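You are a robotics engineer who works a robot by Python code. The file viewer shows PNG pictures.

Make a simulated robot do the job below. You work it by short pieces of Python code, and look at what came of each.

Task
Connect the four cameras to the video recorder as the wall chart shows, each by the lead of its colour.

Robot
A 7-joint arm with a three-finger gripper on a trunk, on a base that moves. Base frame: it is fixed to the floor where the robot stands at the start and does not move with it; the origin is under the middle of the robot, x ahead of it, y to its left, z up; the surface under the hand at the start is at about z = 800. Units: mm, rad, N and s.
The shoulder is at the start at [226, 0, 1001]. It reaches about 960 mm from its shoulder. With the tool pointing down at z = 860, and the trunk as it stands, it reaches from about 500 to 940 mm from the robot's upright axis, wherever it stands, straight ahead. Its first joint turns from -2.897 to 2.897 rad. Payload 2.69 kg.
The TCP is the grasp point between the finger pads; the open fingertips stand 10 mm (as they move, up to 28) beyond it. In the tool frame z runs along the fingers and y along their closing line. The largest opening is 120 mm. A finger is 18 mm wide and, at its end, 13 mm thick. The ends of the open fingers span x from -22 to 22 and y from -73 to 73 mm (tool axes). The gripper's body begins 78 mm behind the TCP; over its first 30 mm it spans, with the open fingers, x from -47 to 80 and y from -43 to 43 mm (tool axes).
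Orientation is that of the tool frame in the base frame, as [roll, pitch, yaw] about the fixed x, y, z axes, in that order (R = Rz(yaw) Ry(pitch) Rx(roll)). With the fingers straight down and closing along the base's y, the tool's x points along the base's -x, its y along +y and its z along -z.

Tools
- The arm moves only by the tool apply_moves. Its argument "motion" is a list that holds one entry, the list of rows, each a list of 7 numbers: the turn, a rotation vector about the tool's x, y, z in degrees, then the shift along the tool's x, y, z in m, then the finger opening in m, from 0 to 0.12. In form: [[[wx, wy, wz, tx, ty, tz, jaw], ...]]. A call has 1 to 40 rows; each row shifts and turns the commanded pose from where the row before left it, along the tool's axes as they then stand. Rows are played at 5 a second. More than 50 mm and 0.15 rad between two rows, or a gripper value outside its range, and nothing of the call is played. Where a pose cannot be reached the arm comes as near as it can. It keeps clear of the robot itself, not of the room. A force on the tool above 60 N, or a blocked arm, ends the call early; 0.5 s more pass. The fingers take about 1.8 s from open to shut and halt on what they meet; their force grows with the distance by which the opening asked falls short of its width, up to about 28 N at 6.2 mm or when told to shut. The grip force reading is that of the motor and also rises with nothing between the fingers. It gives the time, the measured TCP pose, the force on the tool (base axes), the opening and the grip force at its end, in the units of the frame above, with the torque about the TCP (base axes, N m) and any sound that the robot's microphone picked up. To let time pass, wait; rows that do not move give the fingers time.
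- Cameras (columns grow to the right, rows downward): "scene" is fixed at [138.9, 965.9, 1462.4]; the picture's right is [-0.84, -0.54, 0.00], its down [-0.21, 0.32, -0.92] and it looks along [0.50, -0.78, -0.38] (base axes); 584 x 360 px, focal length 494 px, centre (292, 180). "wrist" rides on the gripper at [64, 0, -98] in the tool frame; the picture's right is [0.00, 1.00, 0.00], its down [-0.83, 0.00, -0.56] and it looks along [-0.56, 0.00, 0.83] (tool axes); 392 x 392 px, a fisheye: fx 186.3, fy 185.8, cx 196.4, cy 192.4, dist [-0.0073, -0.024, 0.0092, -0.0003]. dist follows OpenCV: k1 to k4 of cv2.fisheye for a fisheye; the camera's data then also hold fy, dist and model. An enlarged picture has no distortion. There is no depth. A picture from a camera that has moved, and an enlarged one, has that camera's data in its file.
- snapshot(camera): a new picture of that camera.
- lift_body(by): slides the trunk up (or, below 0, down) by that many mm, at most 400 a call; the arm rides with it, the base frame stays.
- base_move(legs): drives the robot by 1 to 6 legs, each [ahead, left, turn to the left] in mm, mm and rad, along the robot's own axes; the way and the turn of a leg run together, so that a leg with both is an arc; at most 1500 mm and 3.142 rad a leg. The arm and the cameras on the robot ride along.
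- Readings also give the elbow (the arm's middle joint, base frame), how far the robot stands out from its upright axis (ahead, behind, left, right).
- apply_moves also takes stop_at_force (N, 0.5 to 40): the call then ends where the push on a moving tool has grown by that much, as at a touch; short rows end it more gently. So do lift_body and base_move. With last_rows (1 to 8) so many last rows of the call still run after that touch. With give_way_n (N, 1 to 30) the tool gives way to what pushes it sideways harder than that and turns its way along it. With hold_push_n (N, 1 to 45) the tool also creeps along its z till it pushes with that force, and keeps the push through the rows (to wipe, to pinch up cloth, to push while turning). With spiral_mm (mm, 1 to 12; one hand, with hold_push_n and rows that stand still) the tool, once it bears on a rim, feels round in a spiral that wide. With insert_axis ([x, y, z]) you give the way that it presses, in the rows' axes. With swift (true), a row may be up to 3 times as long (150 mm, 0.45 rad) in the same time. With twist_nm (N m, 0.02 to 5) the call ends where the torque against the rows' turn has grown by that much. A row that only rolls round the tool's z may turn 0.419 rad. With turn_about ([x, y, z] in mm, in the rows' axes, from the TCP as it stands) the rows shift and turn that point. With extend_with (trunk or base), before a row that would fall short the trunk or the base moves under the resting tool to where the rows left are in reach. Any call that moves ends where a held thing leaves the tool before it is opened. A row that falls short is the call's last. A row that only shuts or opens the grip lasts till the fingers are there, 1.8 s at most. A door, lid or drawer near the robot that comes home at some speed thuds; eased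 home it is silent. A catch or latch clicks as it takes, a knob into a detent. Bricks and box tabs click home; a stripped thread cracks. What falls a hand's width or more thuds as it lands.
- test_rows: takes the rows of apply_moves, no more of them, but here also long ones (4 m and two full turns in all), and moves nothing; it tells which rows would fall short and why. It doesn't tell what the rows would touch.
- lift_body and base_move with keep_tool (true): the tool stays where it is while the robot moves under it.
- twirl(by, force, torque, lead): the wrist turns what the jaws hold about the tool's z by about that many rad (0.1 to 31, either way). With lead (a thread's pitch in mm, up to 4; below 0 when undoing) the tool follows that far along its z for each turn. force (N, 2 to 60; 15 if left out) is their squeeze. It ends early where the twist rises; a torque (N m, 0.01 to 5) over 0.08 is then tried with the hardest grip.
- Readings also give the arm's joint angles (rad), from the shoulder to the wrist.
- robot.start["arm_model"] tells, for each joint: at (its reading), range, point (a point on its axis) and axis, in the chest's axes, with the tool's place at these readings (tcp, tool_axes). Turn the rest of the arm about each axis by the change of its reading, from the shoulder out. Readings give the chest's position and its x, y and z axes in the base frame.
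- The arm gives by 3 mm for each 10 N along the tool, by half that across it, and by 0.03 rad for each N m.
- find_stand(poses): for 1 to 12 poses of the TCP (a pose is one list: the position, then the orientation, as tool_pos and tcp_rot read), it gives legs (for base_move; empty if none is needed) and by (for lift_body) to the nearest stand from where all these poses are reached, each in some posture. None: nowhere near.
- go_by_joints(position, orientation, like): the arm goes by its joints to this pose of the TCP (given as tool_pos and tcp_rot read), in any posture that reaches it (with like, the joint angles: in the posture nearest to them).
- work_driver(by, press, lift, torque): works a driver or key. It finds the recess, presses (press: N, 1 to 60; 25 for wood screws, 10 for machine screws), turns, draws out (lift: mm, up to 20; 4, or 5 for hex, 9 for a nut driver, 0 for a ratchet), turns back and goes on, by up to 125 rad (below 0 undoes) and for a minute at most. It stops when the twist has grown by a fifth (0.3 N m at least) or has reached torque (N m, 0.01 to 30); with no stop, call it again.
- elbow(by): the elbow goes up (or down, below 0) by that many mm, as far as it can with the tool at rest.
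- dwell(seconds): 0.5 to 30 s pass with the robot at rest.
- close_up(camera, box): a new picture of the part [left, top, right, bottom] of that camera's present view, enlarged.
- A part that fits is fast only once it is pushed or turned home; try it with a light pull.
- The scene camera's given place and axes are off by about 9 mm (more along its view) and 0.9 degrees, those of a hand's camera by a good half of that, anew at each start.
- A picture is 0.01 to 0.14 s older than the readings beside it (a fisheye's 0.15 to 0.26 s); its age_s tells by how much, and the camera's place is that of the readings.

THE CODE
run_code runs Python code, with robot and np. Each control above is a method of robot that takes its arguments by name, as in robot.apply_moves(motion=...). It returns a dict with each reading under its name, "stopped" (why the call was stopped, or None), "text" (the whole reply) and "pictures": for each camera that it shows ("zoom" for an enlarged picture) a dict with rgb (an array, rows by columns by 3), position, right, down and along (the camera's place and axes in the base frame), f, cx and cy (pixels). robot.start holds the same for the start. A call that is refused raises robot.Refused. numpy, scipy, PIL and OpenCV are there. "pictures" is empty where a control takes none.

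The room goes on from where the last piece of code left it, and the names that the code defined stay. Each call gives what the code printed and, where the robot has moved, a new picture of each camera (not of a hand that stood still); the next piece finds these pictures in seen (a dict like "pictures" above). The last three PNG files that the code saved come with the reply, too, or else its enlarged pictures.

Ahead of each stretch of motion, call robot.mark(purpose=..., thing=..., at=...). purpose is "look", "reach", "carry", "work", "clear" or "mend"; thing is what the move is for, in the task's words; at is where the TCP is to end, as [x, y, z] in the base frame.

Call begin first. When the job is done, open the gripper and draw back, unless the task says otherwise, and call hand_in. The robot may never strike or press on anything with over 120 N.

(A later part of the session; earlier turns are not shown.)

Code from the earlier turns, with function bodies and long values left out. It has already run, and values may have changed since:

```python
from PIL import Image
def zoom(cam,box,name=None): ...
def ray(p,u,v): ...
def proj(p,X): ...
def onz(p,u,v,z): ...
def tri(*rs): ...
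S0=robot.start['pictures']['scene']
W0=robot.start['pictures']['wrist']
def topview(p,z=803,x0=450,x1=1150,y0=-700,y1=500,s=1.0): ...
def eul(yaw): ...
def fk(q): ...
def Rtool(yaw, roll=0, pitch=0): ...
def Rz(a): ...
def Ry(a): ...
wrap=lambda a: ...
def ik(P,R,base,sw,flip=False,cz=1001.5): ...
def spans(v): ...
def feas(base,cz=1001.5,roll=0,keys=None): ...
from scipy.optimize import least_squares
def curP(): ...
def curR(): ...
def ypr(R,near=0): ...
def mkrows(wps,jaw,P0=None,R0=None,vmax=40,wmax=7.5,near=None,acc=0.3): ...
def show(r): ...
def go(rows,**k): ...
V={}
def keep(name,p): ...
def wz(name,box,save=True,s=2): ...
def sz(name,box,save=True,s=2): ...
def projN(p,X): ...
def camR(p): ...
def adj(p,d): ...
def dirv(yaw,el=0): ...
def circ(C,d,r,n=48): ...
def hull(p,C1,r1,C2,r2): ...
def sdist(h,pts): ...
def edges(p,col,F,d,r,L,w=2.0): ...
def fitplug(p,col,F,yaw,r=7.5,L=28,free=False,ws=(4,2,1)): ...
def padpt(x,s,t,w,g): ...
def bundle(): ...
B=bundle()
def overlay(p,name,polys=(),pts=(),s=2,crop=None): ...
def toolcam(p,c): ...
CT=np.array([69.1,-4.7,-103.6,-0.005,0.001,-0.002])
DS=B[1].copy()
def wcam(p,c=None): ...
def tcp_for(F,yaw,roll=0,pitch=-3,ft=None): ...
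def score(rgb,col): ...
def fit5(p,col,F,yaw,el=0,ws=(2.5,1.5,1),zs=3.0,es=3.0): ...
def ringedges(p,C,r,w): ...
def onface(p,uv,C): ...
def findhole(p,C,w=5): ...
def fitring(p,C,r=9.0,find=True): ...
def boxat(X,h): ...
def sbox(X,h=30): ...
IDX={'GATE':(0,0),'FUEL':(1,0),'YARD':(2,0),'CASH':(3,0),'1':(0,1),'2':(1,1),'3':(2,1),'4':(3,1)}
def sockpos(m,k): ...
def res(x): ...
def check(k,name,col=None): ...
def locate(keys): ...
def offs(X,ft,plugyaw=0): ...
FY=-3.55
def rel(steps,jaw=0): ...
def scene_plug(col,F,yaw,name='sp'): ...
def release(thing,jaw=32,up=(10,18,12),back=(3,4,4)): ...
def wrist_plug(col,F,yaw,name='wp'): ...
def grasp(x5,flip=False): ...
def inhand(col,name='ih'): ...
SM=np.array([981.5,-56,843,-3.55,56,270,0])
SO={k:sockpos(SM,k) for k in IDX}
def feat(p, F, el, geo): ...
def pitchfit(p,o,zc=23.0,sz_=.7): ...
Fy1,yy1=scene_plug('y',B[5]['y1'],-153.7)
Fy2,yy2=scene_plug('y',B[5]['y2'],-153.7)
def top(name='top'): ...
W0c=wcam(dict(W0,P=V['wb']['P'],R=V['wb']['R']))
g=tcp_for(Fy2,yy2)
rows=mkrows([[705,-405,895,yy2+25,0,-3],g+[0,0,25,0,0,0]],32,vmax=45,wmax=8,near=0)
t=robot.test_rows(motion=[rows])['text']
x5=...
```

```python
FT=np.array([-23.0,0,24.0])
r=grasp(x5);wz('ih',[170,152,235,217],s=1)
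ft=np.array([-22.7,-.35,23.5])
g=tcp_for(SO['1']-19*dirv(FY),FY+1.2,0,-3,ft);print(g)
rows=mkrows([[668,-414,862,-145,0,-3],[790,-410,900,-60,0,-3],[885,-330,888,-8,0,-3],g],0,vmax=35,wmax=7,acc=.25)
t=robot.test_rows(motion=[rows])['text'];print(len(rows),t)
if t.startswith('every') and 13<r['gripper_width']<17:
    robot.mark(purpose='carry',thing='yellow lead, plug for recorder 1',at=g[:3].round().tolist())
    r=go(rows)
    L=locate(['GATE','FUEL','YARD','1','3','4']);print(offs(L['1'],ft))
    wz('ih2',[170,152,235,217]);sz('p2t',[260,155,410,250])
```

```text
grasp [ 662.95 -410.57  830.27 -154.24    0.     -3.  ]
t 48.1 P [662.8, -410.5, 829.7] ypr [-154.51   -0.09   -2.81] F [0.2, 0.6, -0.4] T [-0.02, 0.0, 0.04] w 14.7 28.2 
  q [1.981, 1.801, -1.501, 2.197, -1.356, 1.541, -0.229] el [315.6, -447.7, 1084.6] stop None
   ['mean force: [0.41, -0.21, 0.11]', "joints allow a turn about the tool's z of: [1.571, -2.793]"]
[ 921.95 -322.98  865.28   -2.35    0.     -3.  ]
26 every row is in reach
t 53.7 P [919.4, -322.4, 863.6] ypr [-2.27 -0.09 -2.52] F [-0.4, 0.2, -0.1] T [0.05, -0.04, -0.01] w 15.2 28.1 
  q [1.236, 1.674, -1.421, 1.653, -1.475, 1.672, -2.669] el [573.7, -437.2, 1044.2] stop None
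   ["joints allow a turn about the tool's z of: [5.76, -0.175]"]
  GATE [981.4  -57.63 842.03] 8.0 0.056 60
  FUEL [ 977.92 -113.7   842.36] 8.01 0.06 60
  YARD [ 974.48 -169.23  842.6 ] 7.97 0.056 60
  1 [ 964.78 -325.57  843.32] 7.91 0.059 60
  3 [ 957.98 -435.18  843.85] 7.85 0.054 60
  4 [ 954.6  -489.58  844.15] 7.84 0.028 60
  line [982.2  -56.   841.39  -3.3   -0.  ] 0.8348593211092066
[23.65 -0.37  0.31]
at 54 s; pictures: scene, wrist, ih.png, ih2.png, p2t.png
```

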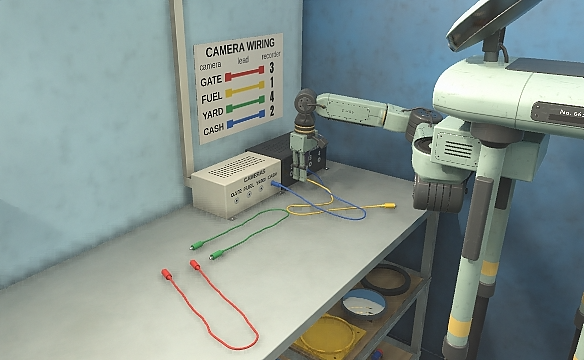

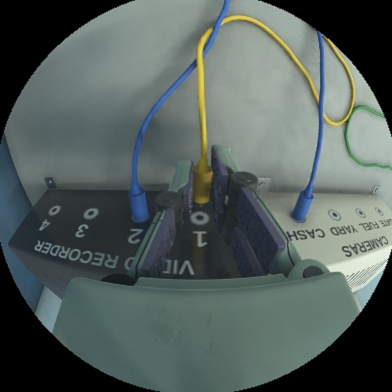

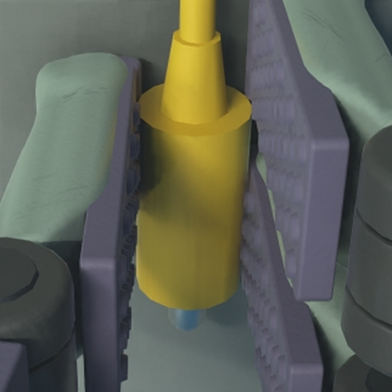

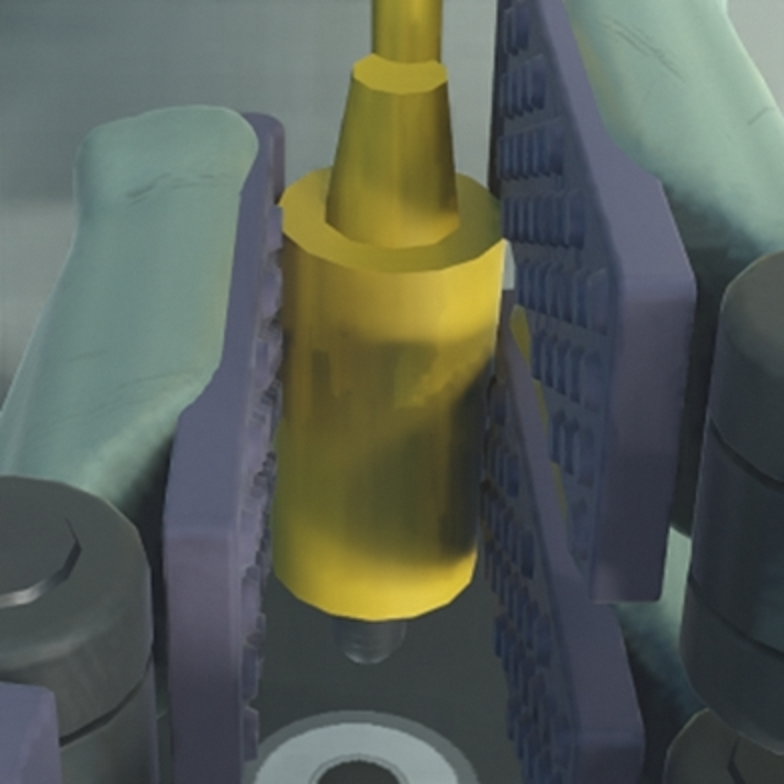

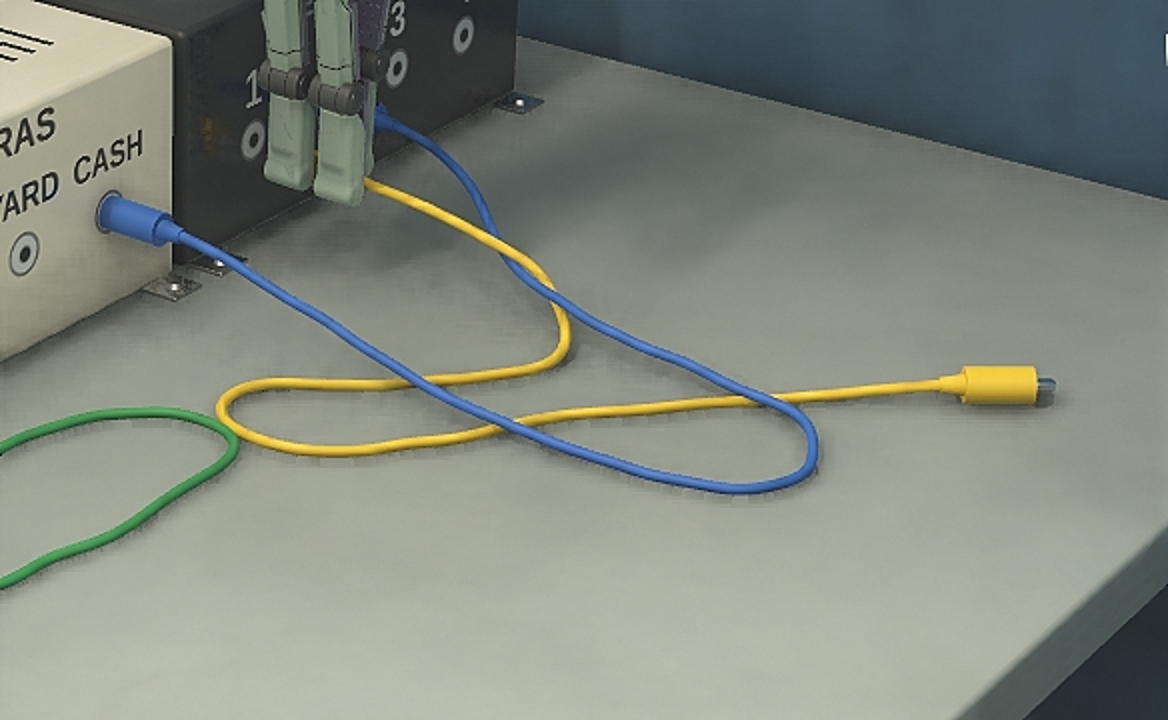

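```python
def tipfrom(p,o,u):
    v=pitchfit(p,o);el=np.radians(v[2]);z=v[1]-7*np.sin(el)
    y=onz(toolcam(p,CT),u/2,(o[4]-36)/2,z)[1]
    return np.array([v[0]-7*np.cos(el),y,z])
def push(k,tip,thing,extra=7):
    o=offs(L[k],tip);print('tip offs',o);d=o[0]+7
    robot.mark(purpose='work',thing=thing,at=(curP()+d*dirv(FY)).round().tolist())
    a=o[0]-5;n=max(1,int(np.ceil(a/5)));m=int(np.ceil((12+extra)/3.2))
    r=go(rel([[a/n,o[1]/n,o[2]/n]]*n+[[(12+extra)/m,0,0]]*m),stop_at_force=20)
    return r
def pull(r,target=3.0):
    f=np.array(r['wrist_force'])@dirv(FY)
    d=(target-f)/(3.3 if r['stopped'] else 2.55)
    return go(rel([[-d/3,0,0]]*3+[[0,0,0]]*2))
tip=tipfrom(V['ih2'],[93,247,271,620,663],369);print(tip)
r=push('1',tip,'yellow lead, plug into recorder 1');wz('ih7',[170,152,235,217],s=1)
if 'snap' in r['text']:
    r=pull(r);wz('ih8',[170,152,235,217],s=1)
top()
```

```text
F [-23.22  24.17] el(tool) -2.2549785894347667 [-1.45  1.24  0.53 -0.43  0.19  0.66] [0.37 0.48 0.42]
[-30.22  -0.61  24.45]
tip offs [16.09 -0.27  0.92]
t 55.5 P [930.7, -322.3, 862.6] ypr [-1.87  0.03 -1.66] F [-6.1, 1.0, -1.1] T [0.0, 0.13, 0.07] w 15.2 27.8 
  q [1.201, 1.679, -1.429, 1.6, -1.47, 1.681, -2.691] el [583.6, -437.2, 1044.3] stop stopped in row 7: the force on the tool changed by as much as was asked; the commanded pose now lies on the row's line, as far along as the tool got
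   ["joints allow a turn about the tool's z of: [5.76, -0.175]", "stopped in row 7: the force on the tool changed by as much as was asked; the commanded pose now lies on the row's line, as far along as the tool got"]
at 55 s; pictures: scene, wrist, ih7.png, top.png
```

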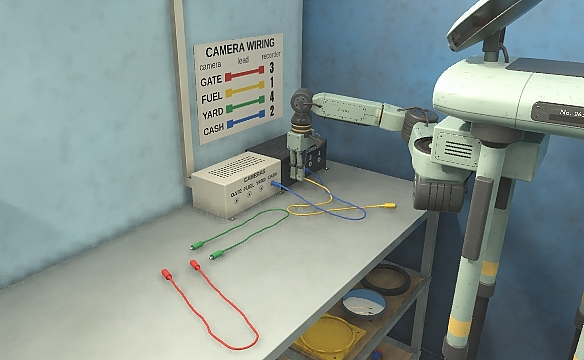

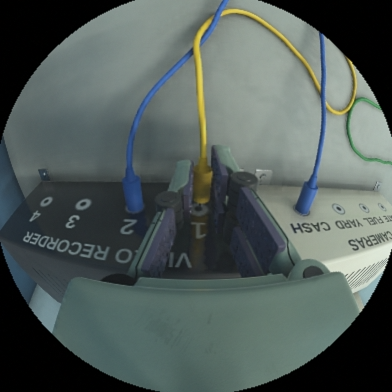

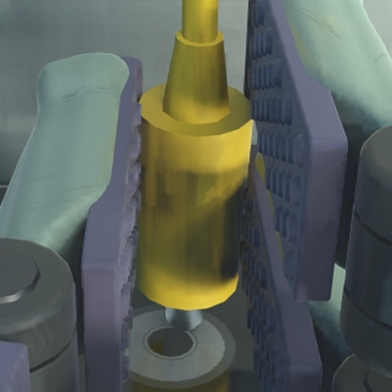

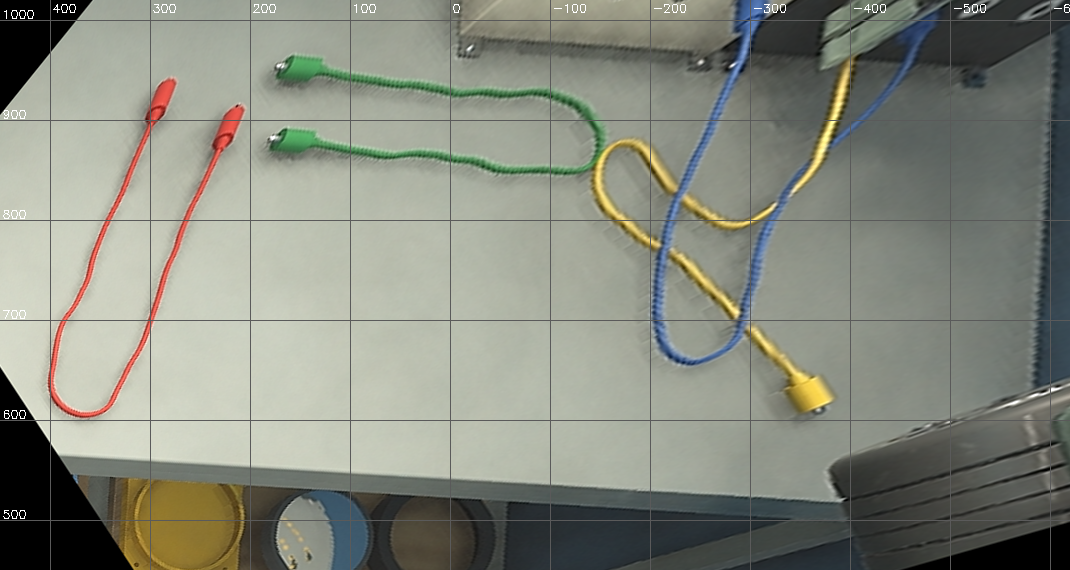

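```python
L=locate(['GATE','FUEL','YARD','1','3','4']);print(offs(L['1'],tip))
wz('ih7',[170,165,235,230])
for nm in ('ih2','ih7'):print(V[nm]['position'],V[nm]['P'])
print(r['text'])
```

```text
GATE [981.44 -56.92 842.03] 7.97 0.073 60
  FUEL [ 978.   -112.41  842.03] 7.99 0.077 60
  YARD [ 974.56 -167.87  842.04] 8.01 0.066 60
  1 [ 964.74 -326.18  842.02] 8.03 0.052 47
  3 [ 957.71 -439.41  842.04] 8.1 0.064 60
  4 [ 954.18 -496.29  842.03] 8.12 0.07 60
  line [981.51 -56.74 842.67  -3.76  -0.  ] 0.6338494804597303
[ 2.35 -2.11  4.08]
[ 852.4 -319.9  958.7] [ 919.4 -322.4  863.6]
[ 862.6 -320.7  961. ] [ 930.7 -322.3  862.6]
time_s: 55.5
tool_pos: [930.7, -322.3, 862.6]
tcp_rot: [3.141, 0.029, 3.109]
wrist_force: [-6.1, 1.0, -1.1]
wrist_torque: [0.0, 0.13, 0.07]
gripper_width: 15.2
finger_force: 27.8
joint angles: [1.201, 1.679, -1.429, 1.6, -1.47, 1.681, -2.691]
elbow: [583.6, -437.2, 1044.3]
joints allow a turn about the tool's z of: [5.76, -0.175]
trunk travel left (down, up): [-579.0, 35.0]
robot x, y, heading: [196.1, -114.5, 0.001]
stands out: [780.0, 306.0, 306.0, 384.0]
chest position: [321.5, -114.8, 1002.0]
chest axes: [[1.0, 0.0019, 0.0001], [-0.0019, 1.0, 0.0], [-0.0001, 0.0, 1.0]]
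stopped in row 7: the force on the tool changed by as much as was asked; the commanded pose now lies on the row's line, as far along as the tool got
at 55 s; pictures: ih7.png
```

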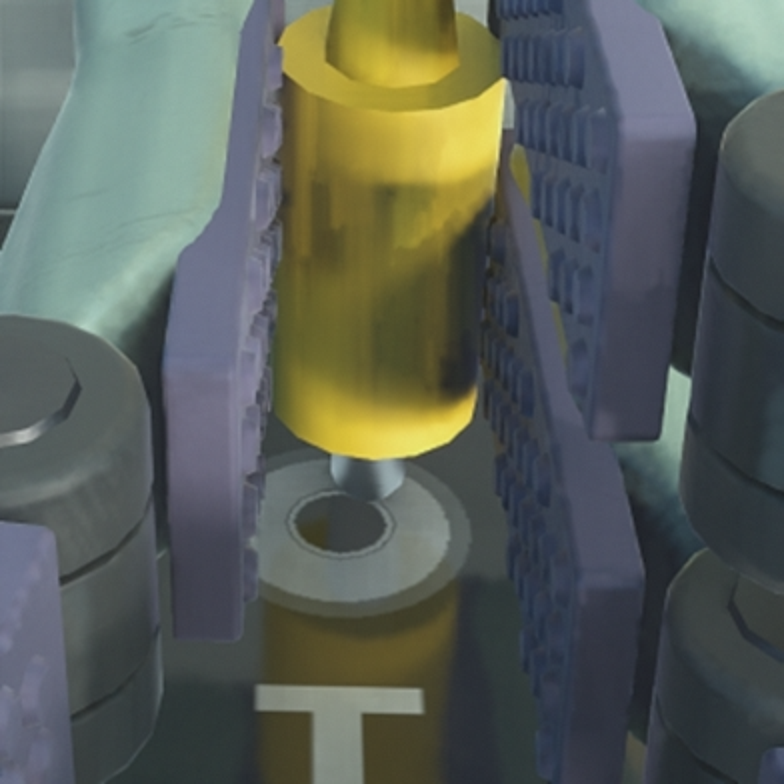

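```python
robot.mark(purpose='mend',thing='yellow lead, plug into recorder 1',at=(curP()+9.5*dirv(FY)+[0,-2,4]).round().tolist())
r=go(rel([[-3,-.3,.5],[-1,-1.2,2.4],[1.5,-.6,1.2]]+[[3,0,0]]*6),stop_at_force=20);wz('ih7',[170,152,235,217],s=1)
if 'snap' in r['text']:
    r=pull(r);wz('ih8',[170,152,235,217],s=1)
```

```text
t 58.0 P [939.2, -324.8, 868.0] ypr [-1.7  -0.21 -2.01] F [-4.9, 0.6, 0.5] T [0.05, 0.1, 0.01] w 15.2 27.6 
  q [1.18, 1.686, -1.429, 1.562, -1.471, 1.682, -2.714] el [588.5, -431.6, 1047.6] stop stopped in row 9: the force on the tool changed by as much as was asked; the commanded pose now lies on the row's line, as far along as the tool got
   ["joints allow a turn about the tool's z of: [5.76, -0.175]", 'heard: snap', "stopped in row 9: the force on the tool changed by as much as was asked; the commanded pose now lies on the row's line, as far along as the tool got"]
t 59.1 P [939.0, -324.6, 867.7] ypr [-2.04 -0.03 -2.64] F [2.5, 2.0, -3.3] T [0.05, 0.04, 0.06] w 15.2 28.1 
  q [1.189, 1.686, -1.426, 1.576, -1.477, 1.674, -2.702] el [587.9, -432.9, 1047.2] stop None
   ['mean force: [1.68, 2.23, -2.47]', "joints allow a turn about the tool's z of: [5.76, -0.175]"]
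at 59 s; pictures: scene, wrist, ih7.png, ih8.png
```

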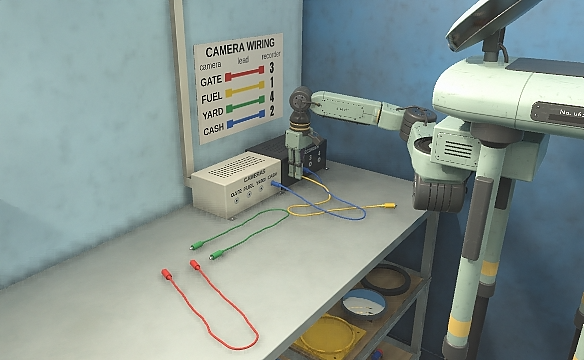

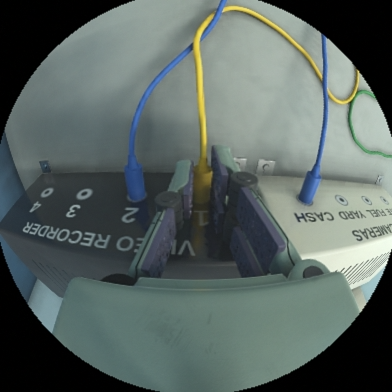

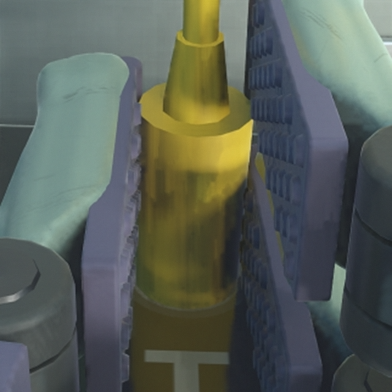

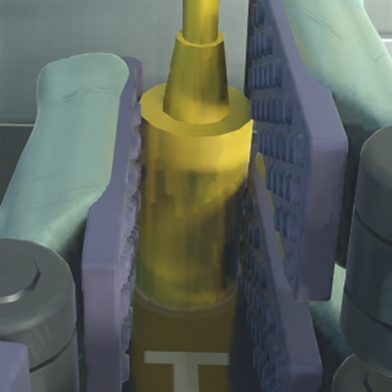

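```python
def still(rows,n=2):return rows+[[0,0,0,0,0,0,rows[-1][6]]]*n
release('yellow lead, plug in recorder 1')
Fy1,yy1=scene_plug('y',Fy1+[2,-3,0],-143)
g=tcp_for(Fy1,yy1)
rows=still(mkrows([[675,-340,897,yy1+25,0,-3],g+[0,0,25,0,0,0]],32,vmax=45,wmax=8,near=0))
t=robot.test_rows(motion=[rows])['text'];print(len(rows),t)
if t.startswith('every'):
    robot.mark(purpose='reach',thing='yellow lead, plug for FUEL',at=g[:3].round().tolist())
    r=go(rows);print(r['stands out'])
    Fw,yww,x5=wrist_plug('y',Fy1,yy1)
    sz('d2s',sbox(SO['1']-20*dirv(FY),25),s=1)
```

```text
t 60.8 P [927.4, -323.7, 907.5] ypr [-2.04 -0.09 -2.69] F [0.5, -0.2, 1.5] T [0.02, -0.02, 0.0] w 32.4 0.0 
  q [1.208, 1.737, -1.37, 1.587, -1.421, 1.724, -2.697] el [582.3, -434.3, 1070.5] stop None
   ["joints allow a turn about the tool's z of: [5.411, -0.175]"]
scene plug [ 611.04 -356.79 -146.32] 0.21
23 every row is in reach
t 65.5 P [631.0, -342.7, 856.5] ypr [-146.37    0.03   -3.15] F [-0.2, 0.6, 0.2] T [0.0, 0.0, 0.03] w 32.4 0.0 
  q [2.056, 1.876, -1.381, 2.403, -1.239, 1.522, -0.223] el [294.2, -435.3, 1116.8] stop None
   ['mean force: [-0.02, -0.22, -0.11]', "joints allow a turn about the tool's z of: [0.175, -2.793]"]
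[519.0, 306.0, 306.0, 391.0]
wrist plug [ 610.83 -357.58 -147.19] 0.21 free [ 610.8  -357.62  807.04 -147.15   -0.85] 0.17 tool [-22.33   1.21  50.76]
at 66 s; pictures: scene, wrist, sp.png, wp.png, d2s.png
```

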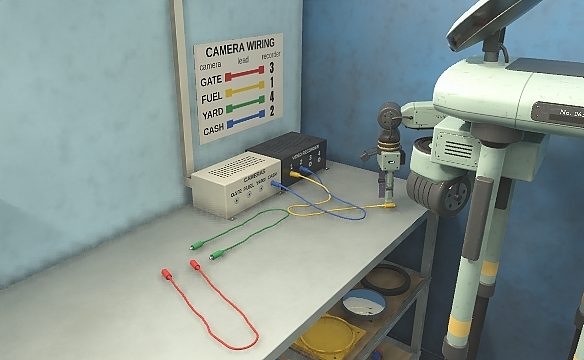

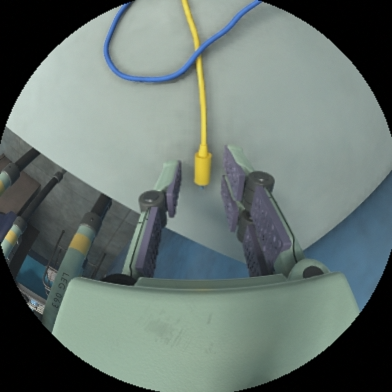

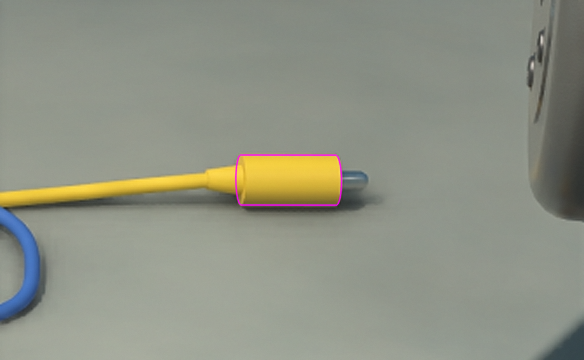

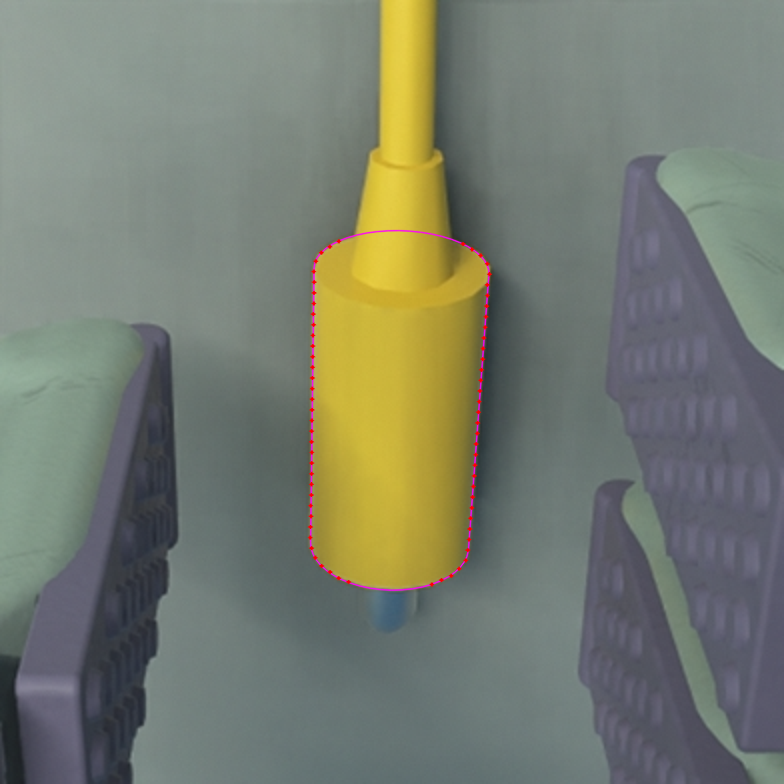

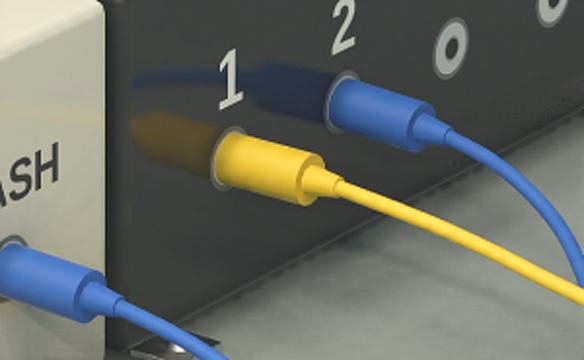

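```python
r=grasp(x5);wz('ih',[170,152,235,217],s=1)
SM[2]=842.5;SM[1]=-56.8;SM[3]=-3.7;SO={k:sockpos(SM,k) for k in IDX};FY=-3.7
ft=np.array([-23.0,-.4,24.0])
g=tcp_for(SO['FUEL']-18*dirv(FY),FY+1.2,0,-3,ft);print(g)
rows=still(mkrows([[640,-344,864,-138,0,-3],[770,-285,908,-62,0,-3],[895,-125,886,-8,0,-3],g],0,vmax=35,wmax=7,acc=.25))
t=robot.test_rows(motion=[rows])['text'];print(len(rows),t)
if t.startswith('every') and 13<r['gripper_width']<17:
    robot.mark(purpose='carry',thing='yellow lead, plug for FUEL',at=g[:3].round().tolist())
    r=go(rows)
    L=locate(['GATE','FUEL','YARD','3','4']);print(offs(L['FUEL'],ft))
    wz('ih2',[170,152,235,217]);sz('p2t',[225,150,385,250])
```

```text
grasp [ 631.15 -344.48  829.81 -147.15    0.     -3.  ]
t 67.3 P [630.4, -344.2, 829.4] ypr [-146.88    0.03   -3.09] F [-0.9, -0.7, -1.0] T [0.02, -0.01, -0.01] w 15.1 25.7 
  q [2.042, 1.852, -1.461, 2.419, -1.312, 1.485, -0.202] el [297.9, -434.8, 1105.7] stop None
   ['mean force: [-0.15, 0.43, 0.51]', "joints allow a turn about the tool's z of: [0.524, -2.793]"]
[ 935.74 -110.07  865.26   -2.5     0.     -3.  ]
27 every row is in reach
t 72.8 P [937.6, -111.8, 868.3] ypr [-3.01  0.15 -3.09] F [0.0, -0.5, -1.2] T [-0.04, 0.03, 0.09] w 15.3 27.9 
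  q [0.89, 1.726, -1.442, 1.758, -1.435, 1.632, -2.206] el [673.3, -368.5, 1059.5] stop None
   ['mean force: [0.35, -0.15, -0.02]', "joints allow a turn about the tool's z of: [5.236, -0.698]"]
  GATE [981.77 -52.69 837.26] 8.46 0.392 50
  FUEL [ 977.92 -112.08  845.29] 8.05 0.06 54
  YARD [ 974.3  -168.12  845.32] 8.06 0.06 60
  3 [ 956.64 -441.23  845.67] 8.29 0.027 14
4 fail
  line [981.18 -56.2  845.64  -3.67  -0.  ] 0.39233665809359763
[15.67  2.34  0.06]
at 73 s; pictures: scene, wrist, ih.png, ih2.png, p2t.png
```

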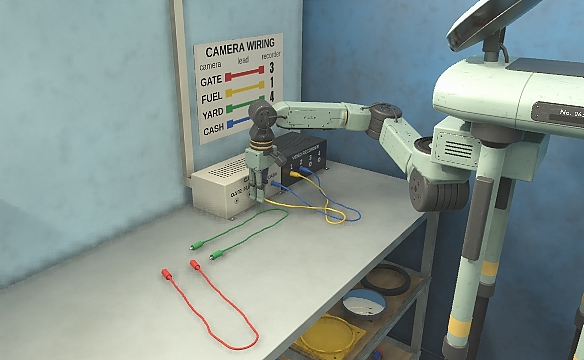

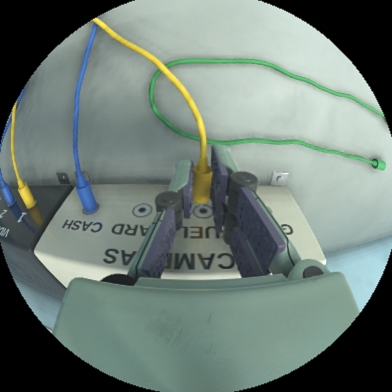

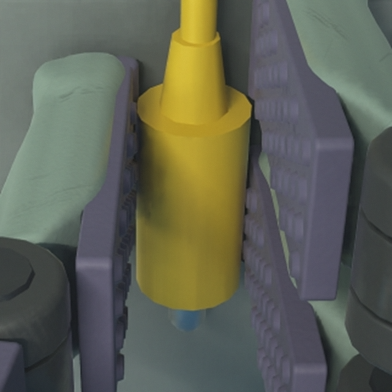

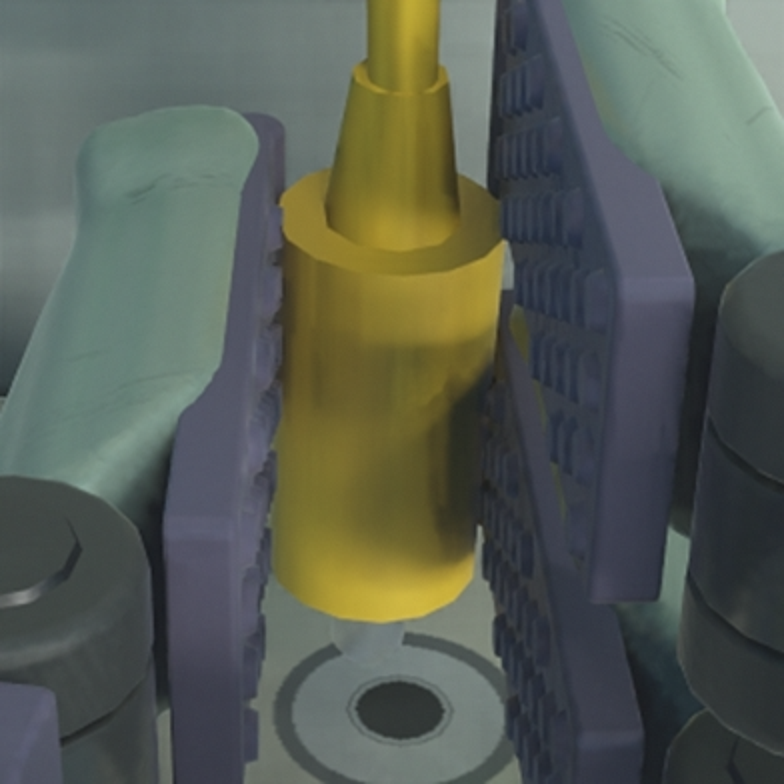

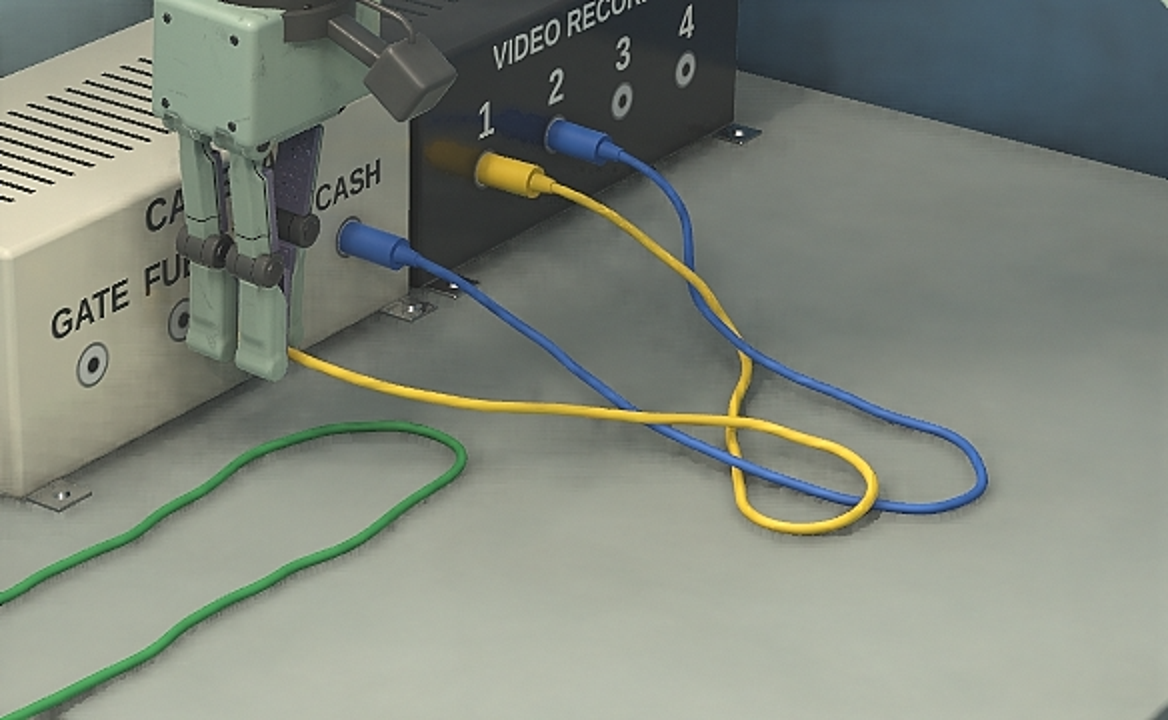

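```python
def locate(keys):
    w=keep('tmp',robot.snapshot(camera='wrist')['pictures']['wrist']);ob=[]
    for k in keys:
        u,v=proj(wcam(w),SO[k]);h=16
        try:
            p=wcam(wz('tmp2',[max(0,u-h),max(0,v-h),min(392,u+h),min(392,v+h)],save=False))
            C,r_,e,n=fitring(p,SO[k],8.0)
        except Exception as ex:print(k,'fail');continue
        print(' ',k,C,round(r_,2),round(e,3),n)
        if e<.13 and n>35 and abs(r_-8)<.5:ob.append((k,p,projN(p,C)[0],r_/np.linalg.norm(C-p['position'])))
    def pos(x,k):
        X=sockpos(np.r_[x[:4],56,270,0],k);return X+[0,0,x[4]*(X[1]+220)]
    res=lambda x:np.r_[np.concatenate([np.r_[projN(p,pos(x,k))[0]-uv,(rr*np.linalg.norm(pos(x,k)-p['position'])-8.02)/.05] for k,p,uv,rr in ob]),(x[:3]-SM[:3])/8,(x[3]-SM[3])/.8,x[4]/.012]
    s=least_squares(res,np.r_[SM[:4],0]);print('  line',s.x,abs(s.fun).max())
    return {k:pos(s.x,k) for k in IDX}
L=locate(['FUEL','YARD'])
tip=tipfrom(V['ih2'],[95,250,275,621,664],367);print(tip)
o=offs(L['FUEL'],tip);print(o)
if abs(o[1]-2.3)<1 and abs(o[2])<1.5:
    r=push('FUEL',tip,'yellow lead, plug into FUEL');wz('ih7',[170,152,235,217],s=1)
    if 'snap' in r['text']:
        r=pull(r,3.5);wz('ih8',[170,152,235,217],s=1)
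```

```text
FUEL [ 977.93 -112.08  845.29] 8.06 0.055 54
  YARD [ 974.3  -168.12  845.33] 8.06 0.059 60
  line [981.05 -56.18 845.69  -3.64   0.  ] 0.3983909818842193
F [-23.25  24.08] el(tool) -2.6071958041187884 [-0.85  1.09 -0.08 -0.06 -0.06  0.37] [0.37 0.48 0.42]
[-30.24  -0.76  24.4 ]
[8.32 2.63 0.17]
tip offs [8.32 2.63 0.17]
t 75.1 P [953.1, -110.1, 867.3] ypr [-2.75 -0.43 -2.69] F [-5.2, -0.9, 1.4] T [-0.06, 0.03, 0.01] w 15.3 28.0 
  q [0.85, 1.73, -1.456, 1.691, -1.44, 1.641, -2.238] el [681.2, -356.3, 1064.1] stop stopped in row 7: the force on the tool changed by as much as was asked; the commanded pose now lies on the row's line, as far along as the tool got
   ["joints allow a turn about the tool's z of: [5.236, -0.698]", 'heard: snap', "stopped in row 7: the force on the tool changed by as much as was asked; the commanded pose now lies on the row's line, as far along as the tool got"]
t 76.1 P [952.8, -110.2, 867.0] ypr [-2.61 -0.03 -3.27] F [2.7, 0.1, -0.6] T [0.01, -0.03, 0.04] w 15.3 28.0 
  q [0.859, 1.728, -1.452, 1.703, -1.445, 1.63, -2.234] el [681.0, -365.4, 1061.4] stop None
   ['mean force: [3.09, -0.32, -0.2]', "joints allow a turn about the tool's z of: [5.236, -0.698]"]
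at 76 s; pictures: scene, wrist, ih7.png, ih8.png
```

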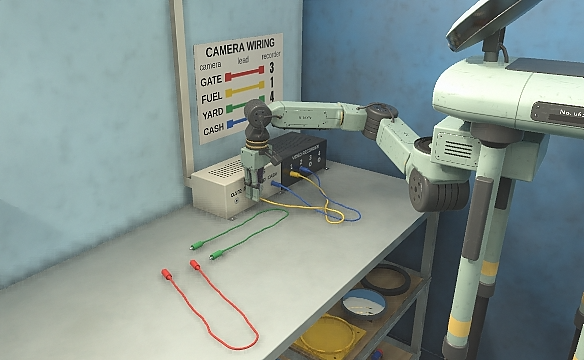

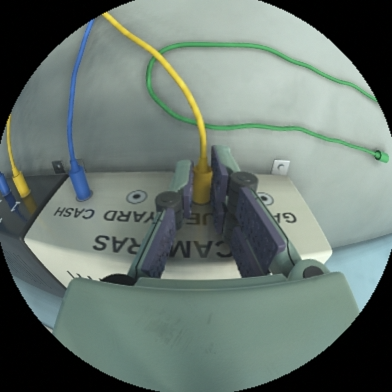

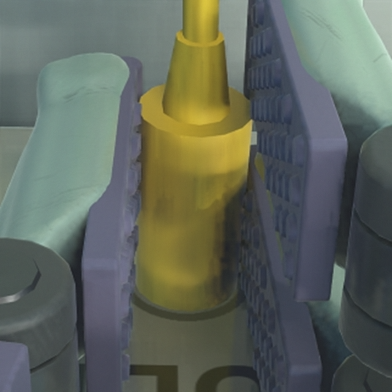

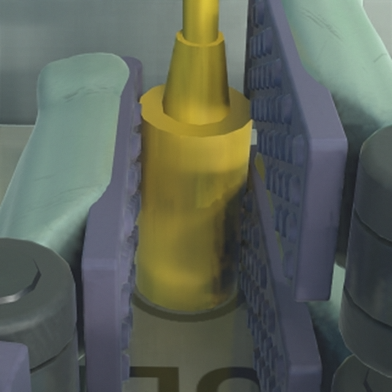

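```python
FTR=np.array([23.0,0,24.0])
def tcp_rev(F,yaw,ft=None,roll=0,pitch=3):return tcp_for(F,yaw-180,roll,pitch,FTR if ft is None else ft)
Fg1,yg1=scene_plug('g',B[5]['g1'],84.7)
base=[197,-114.3,0]
for nm,g in (('g1',tcp_rev(Fg1,yg1)),('4',tcp_rev(SO['4'],FY)),('YARD',tcp_rev(SO['YARD'],FY)),('r2',tcp_rev([927,289,807],-22))):
    print(nm,g,ik(g[:3],Rtool(*g[3:]),base,np.radians(85))[0])
release('yellow lead, plug in FUEL')
g=tcp_rev(Fg1,yg1)
rows=still(mkrows([[930,-20,912,-35,0,-1],[940,115,895,yg1-180+12,0,3],g+[0,0,25,0,0,0]],32,vmax=45,wmax=8,near=0))
t=robot.test_rows(motion=[rows])['text'];print(len(rows),t)
if t.startswith('every'):
    robot.mark(purpose='reach',thing='green lead, plug for recorder 4',at=g[:3].round().tolist())
    r=go(rows)
    Fw,yww,x5=wrist_plug('g',Fg1,yg1)
    sz('d2s',sbox(SO['YARD']-20*dirv(FY),35),s=2)
```

```text
scene plug [947.88 170.8   84.64] 0.3
g1 [945.61 146.68 830.06 -95.36   0.     3.  ] [ 0.3   1.71 -1.56  1.47 -1.42  1.54 -0.3 ]
4 [ 929.06 -492.32  865.26 -183.7     0.      3.  ] [ 1.27  1.75 -1.55  1.23 -1.41  1.6   0.03]
YARD [ 950.1  -167.    865.26 -183.7     0.      3.  ] [ 0.97  1.76 -1.48  1.71 -1.41  1.59  0.81]
r2 [ 904.54  298.07  829.76 -202.      0.      3.  ] [-0.12  1.7  -1.58  1.21 -1.49  1.61  1.71]
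t 77.8 P [939.6, -110.9, 906.1] ypr [-2.59  0.38 -3.04] F [0.3, 0.9, 0.2] T [-0.02, -0.01, -0.02] w 32.6 0.0 
  q [0.874, 1.775, -1.389, 1.71, -1.379, 1.681, -2.225] el [672.5, -359.3, 1079.0] stop None
   ["joints allow a turn about the tool's z of: [5.236, -0.698]"]
17 every row is in reach
t 81.4 P [945.9, 145.8, 855.3] ypr [-95.61   0.15   2.86] F [-0.1, 0.0, 0.3] T [0.02, 0.0, 0.0] w 32.6 0.0 
  q [0.286, 1.834, -1.642, 1.442, -1.288, 1.489, -0.33] el [766.2, -178.1, 1090.3] stop None
   ['mean force: [-0.19, 0.08, 0.15]', "joints allow a turn about the tool's z of: [3.491, -2.618]"]
wrist plug [945.66 168.    84.56] 0.61 free [945.67 168.47 809.12  84.6    0.83] 0.26 tool [20.21 -2.56 47.24]
at 81 s; pictures: scene, wrist, sp.png, wp.png, d2s.png
```

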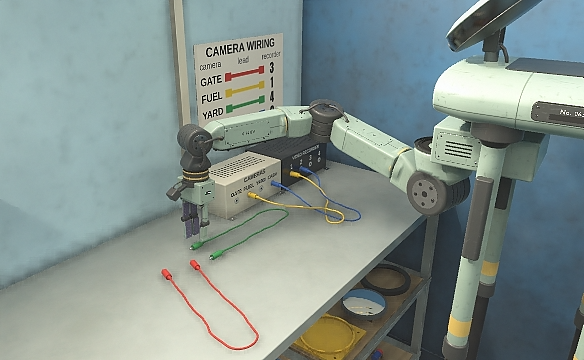

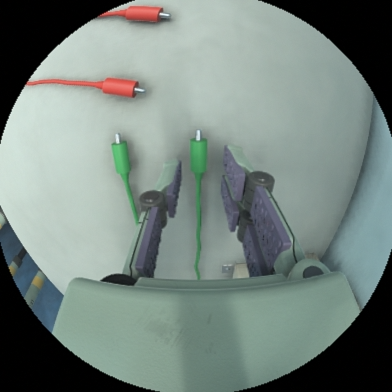

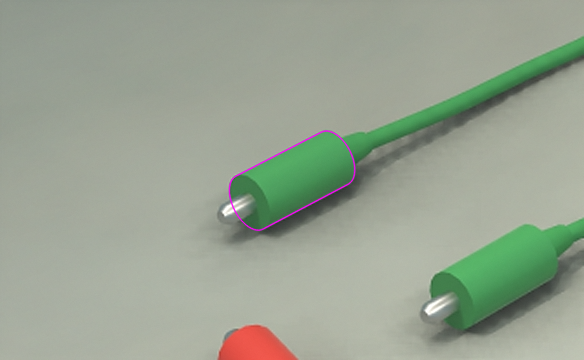

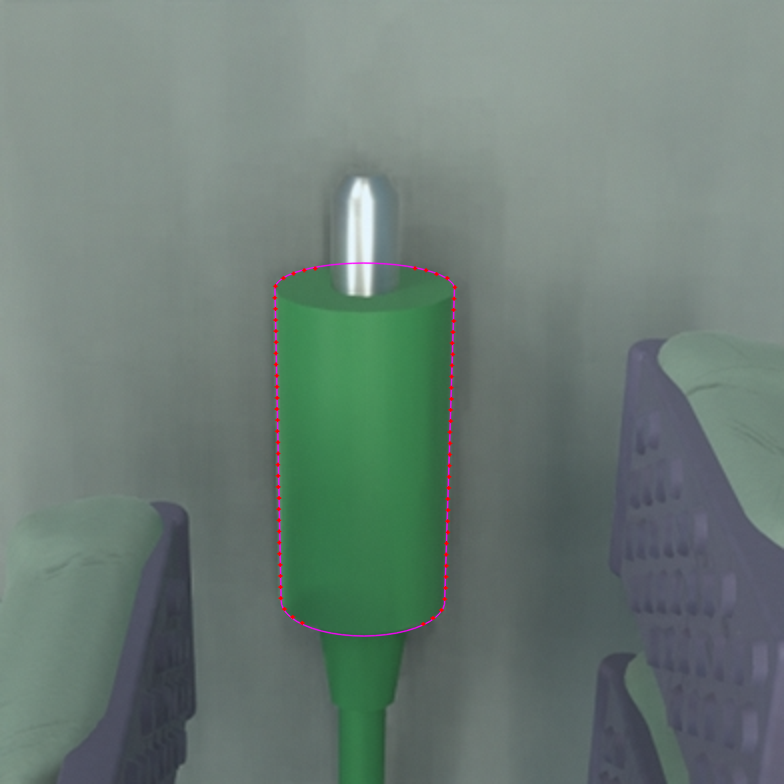

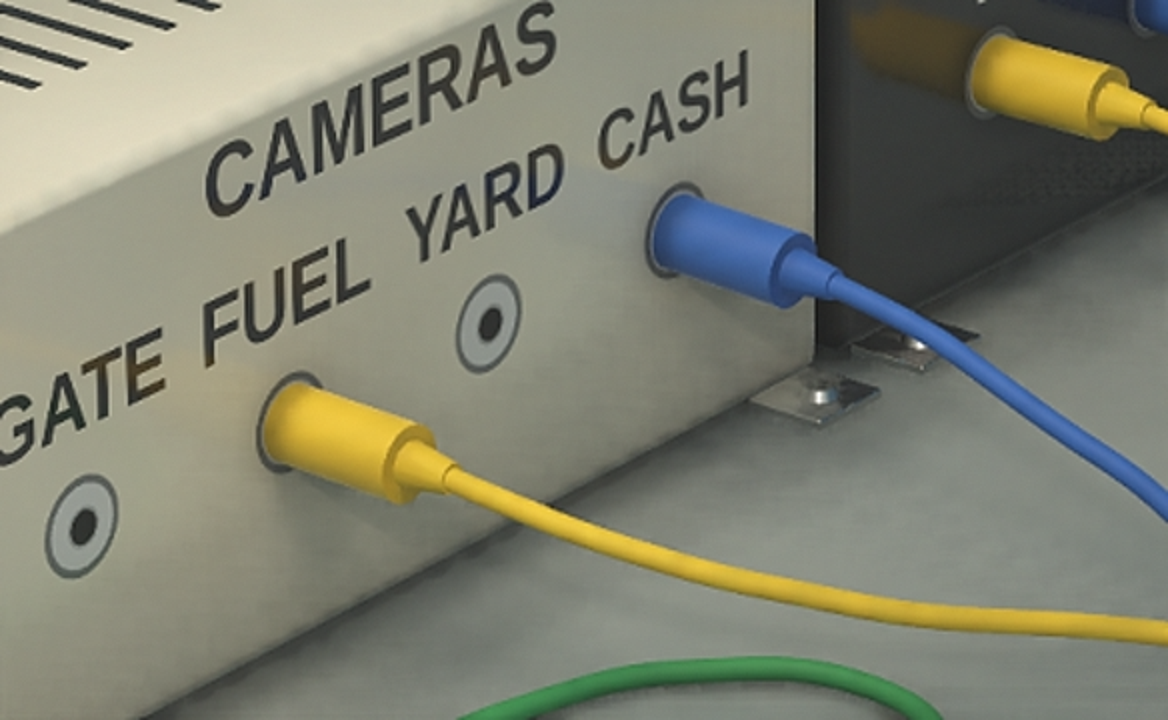

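```python
def grasp_rev(x5):
    g=tcp_rev(x5[:3],x5[3]);print('grasp',g)
    rows=mkrows([g],30,vmax=18);return go(rows+[[0,0,0,0,0,0,.030],[0,0,0,0,0,0,0.]])
x5[2]-=.3
r=grasp_rev(x5);wz('gh',[172,112,237,177])
g=tcp_rev(SO['4']-85*dirv(FY),FY-1.2,np.array([23.1,-.4,23.8]));print(g)
rows=still(mkrows([[940,130,872,-100,0,3],[880,-110,930,-135,0,3],[850,-420,905,-177,0,3],g],0,vmax=35,wmax=7,acc=.25))
t=robot.test_rows(motion=[rows])['text'];print(len(rows),t)
if t.startswith('every') and 13<r['gripper_width']<17:
    robot.mark(purpose='carry',thing='green lead, plug for recorder 4',at=tcp_rev(SO['4']-16*dirv(FY),FY)[:3].round().tolist())
    r=go(rows)
    L=locate(['3','4']);print(offs(L['4'],FTR))
    wz('gh2',[172,112,237,177]);sz('p2t',[200,150,385,265])
```

```text
grasp [943.4  144.36 831.59 -95.4    0.     3.  ]
t 83.2 P [943.9, 146.1, 830.5] ypr [-95.26  -0.03   3.04] F [-0.1, 0.2, -0.2] T [0.0, 0.01, 0.0] w 15.2 25.6 
  q [0.295, 1.805, -1.665, 1.47, -1.311, 1.454, -0.325] el [768.7, -182.8, 1082.8] stop None
   ['mean force: [-0.07, 0.1, -0.09]', "joints allow a turn about the tool's z of: [3.491, -2.618]"]
[ 844.15 -486.72  865.06 -184.9     0.      3.  ]
25 every row is in reach
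t 88.3 P [843.7, -487.4, 866.3] ypr [175.36  -0.09   2.98] F [-0.1, 0.8, -0.7] T [-0.01, -0.01, 0.0] w 15.2 27.7 
  q [1.531, 1.812, -1.56, 1.553, -1.333, 1.532, 0.11] el [471.2, -463.0, 1088.7] stop None
   ['mean force: [0.01, -0.53, -0.31]', "joints allow a turn about the tool's z of: [2.269, -3.142]"]
  3 [ 956.8  -438.83  845.32] 8.02 0.04 60
  4 [ 953.23 -493.95  845.36] 8.01 0.022 60
  line [982.64 -57.04 842.5   -3.81  -0.01] 1.721155862033541
[85.85  0.79  0.89]
at 88 s; pictures: scene, wrist, gh.png, gh2.png, p2t.png
```

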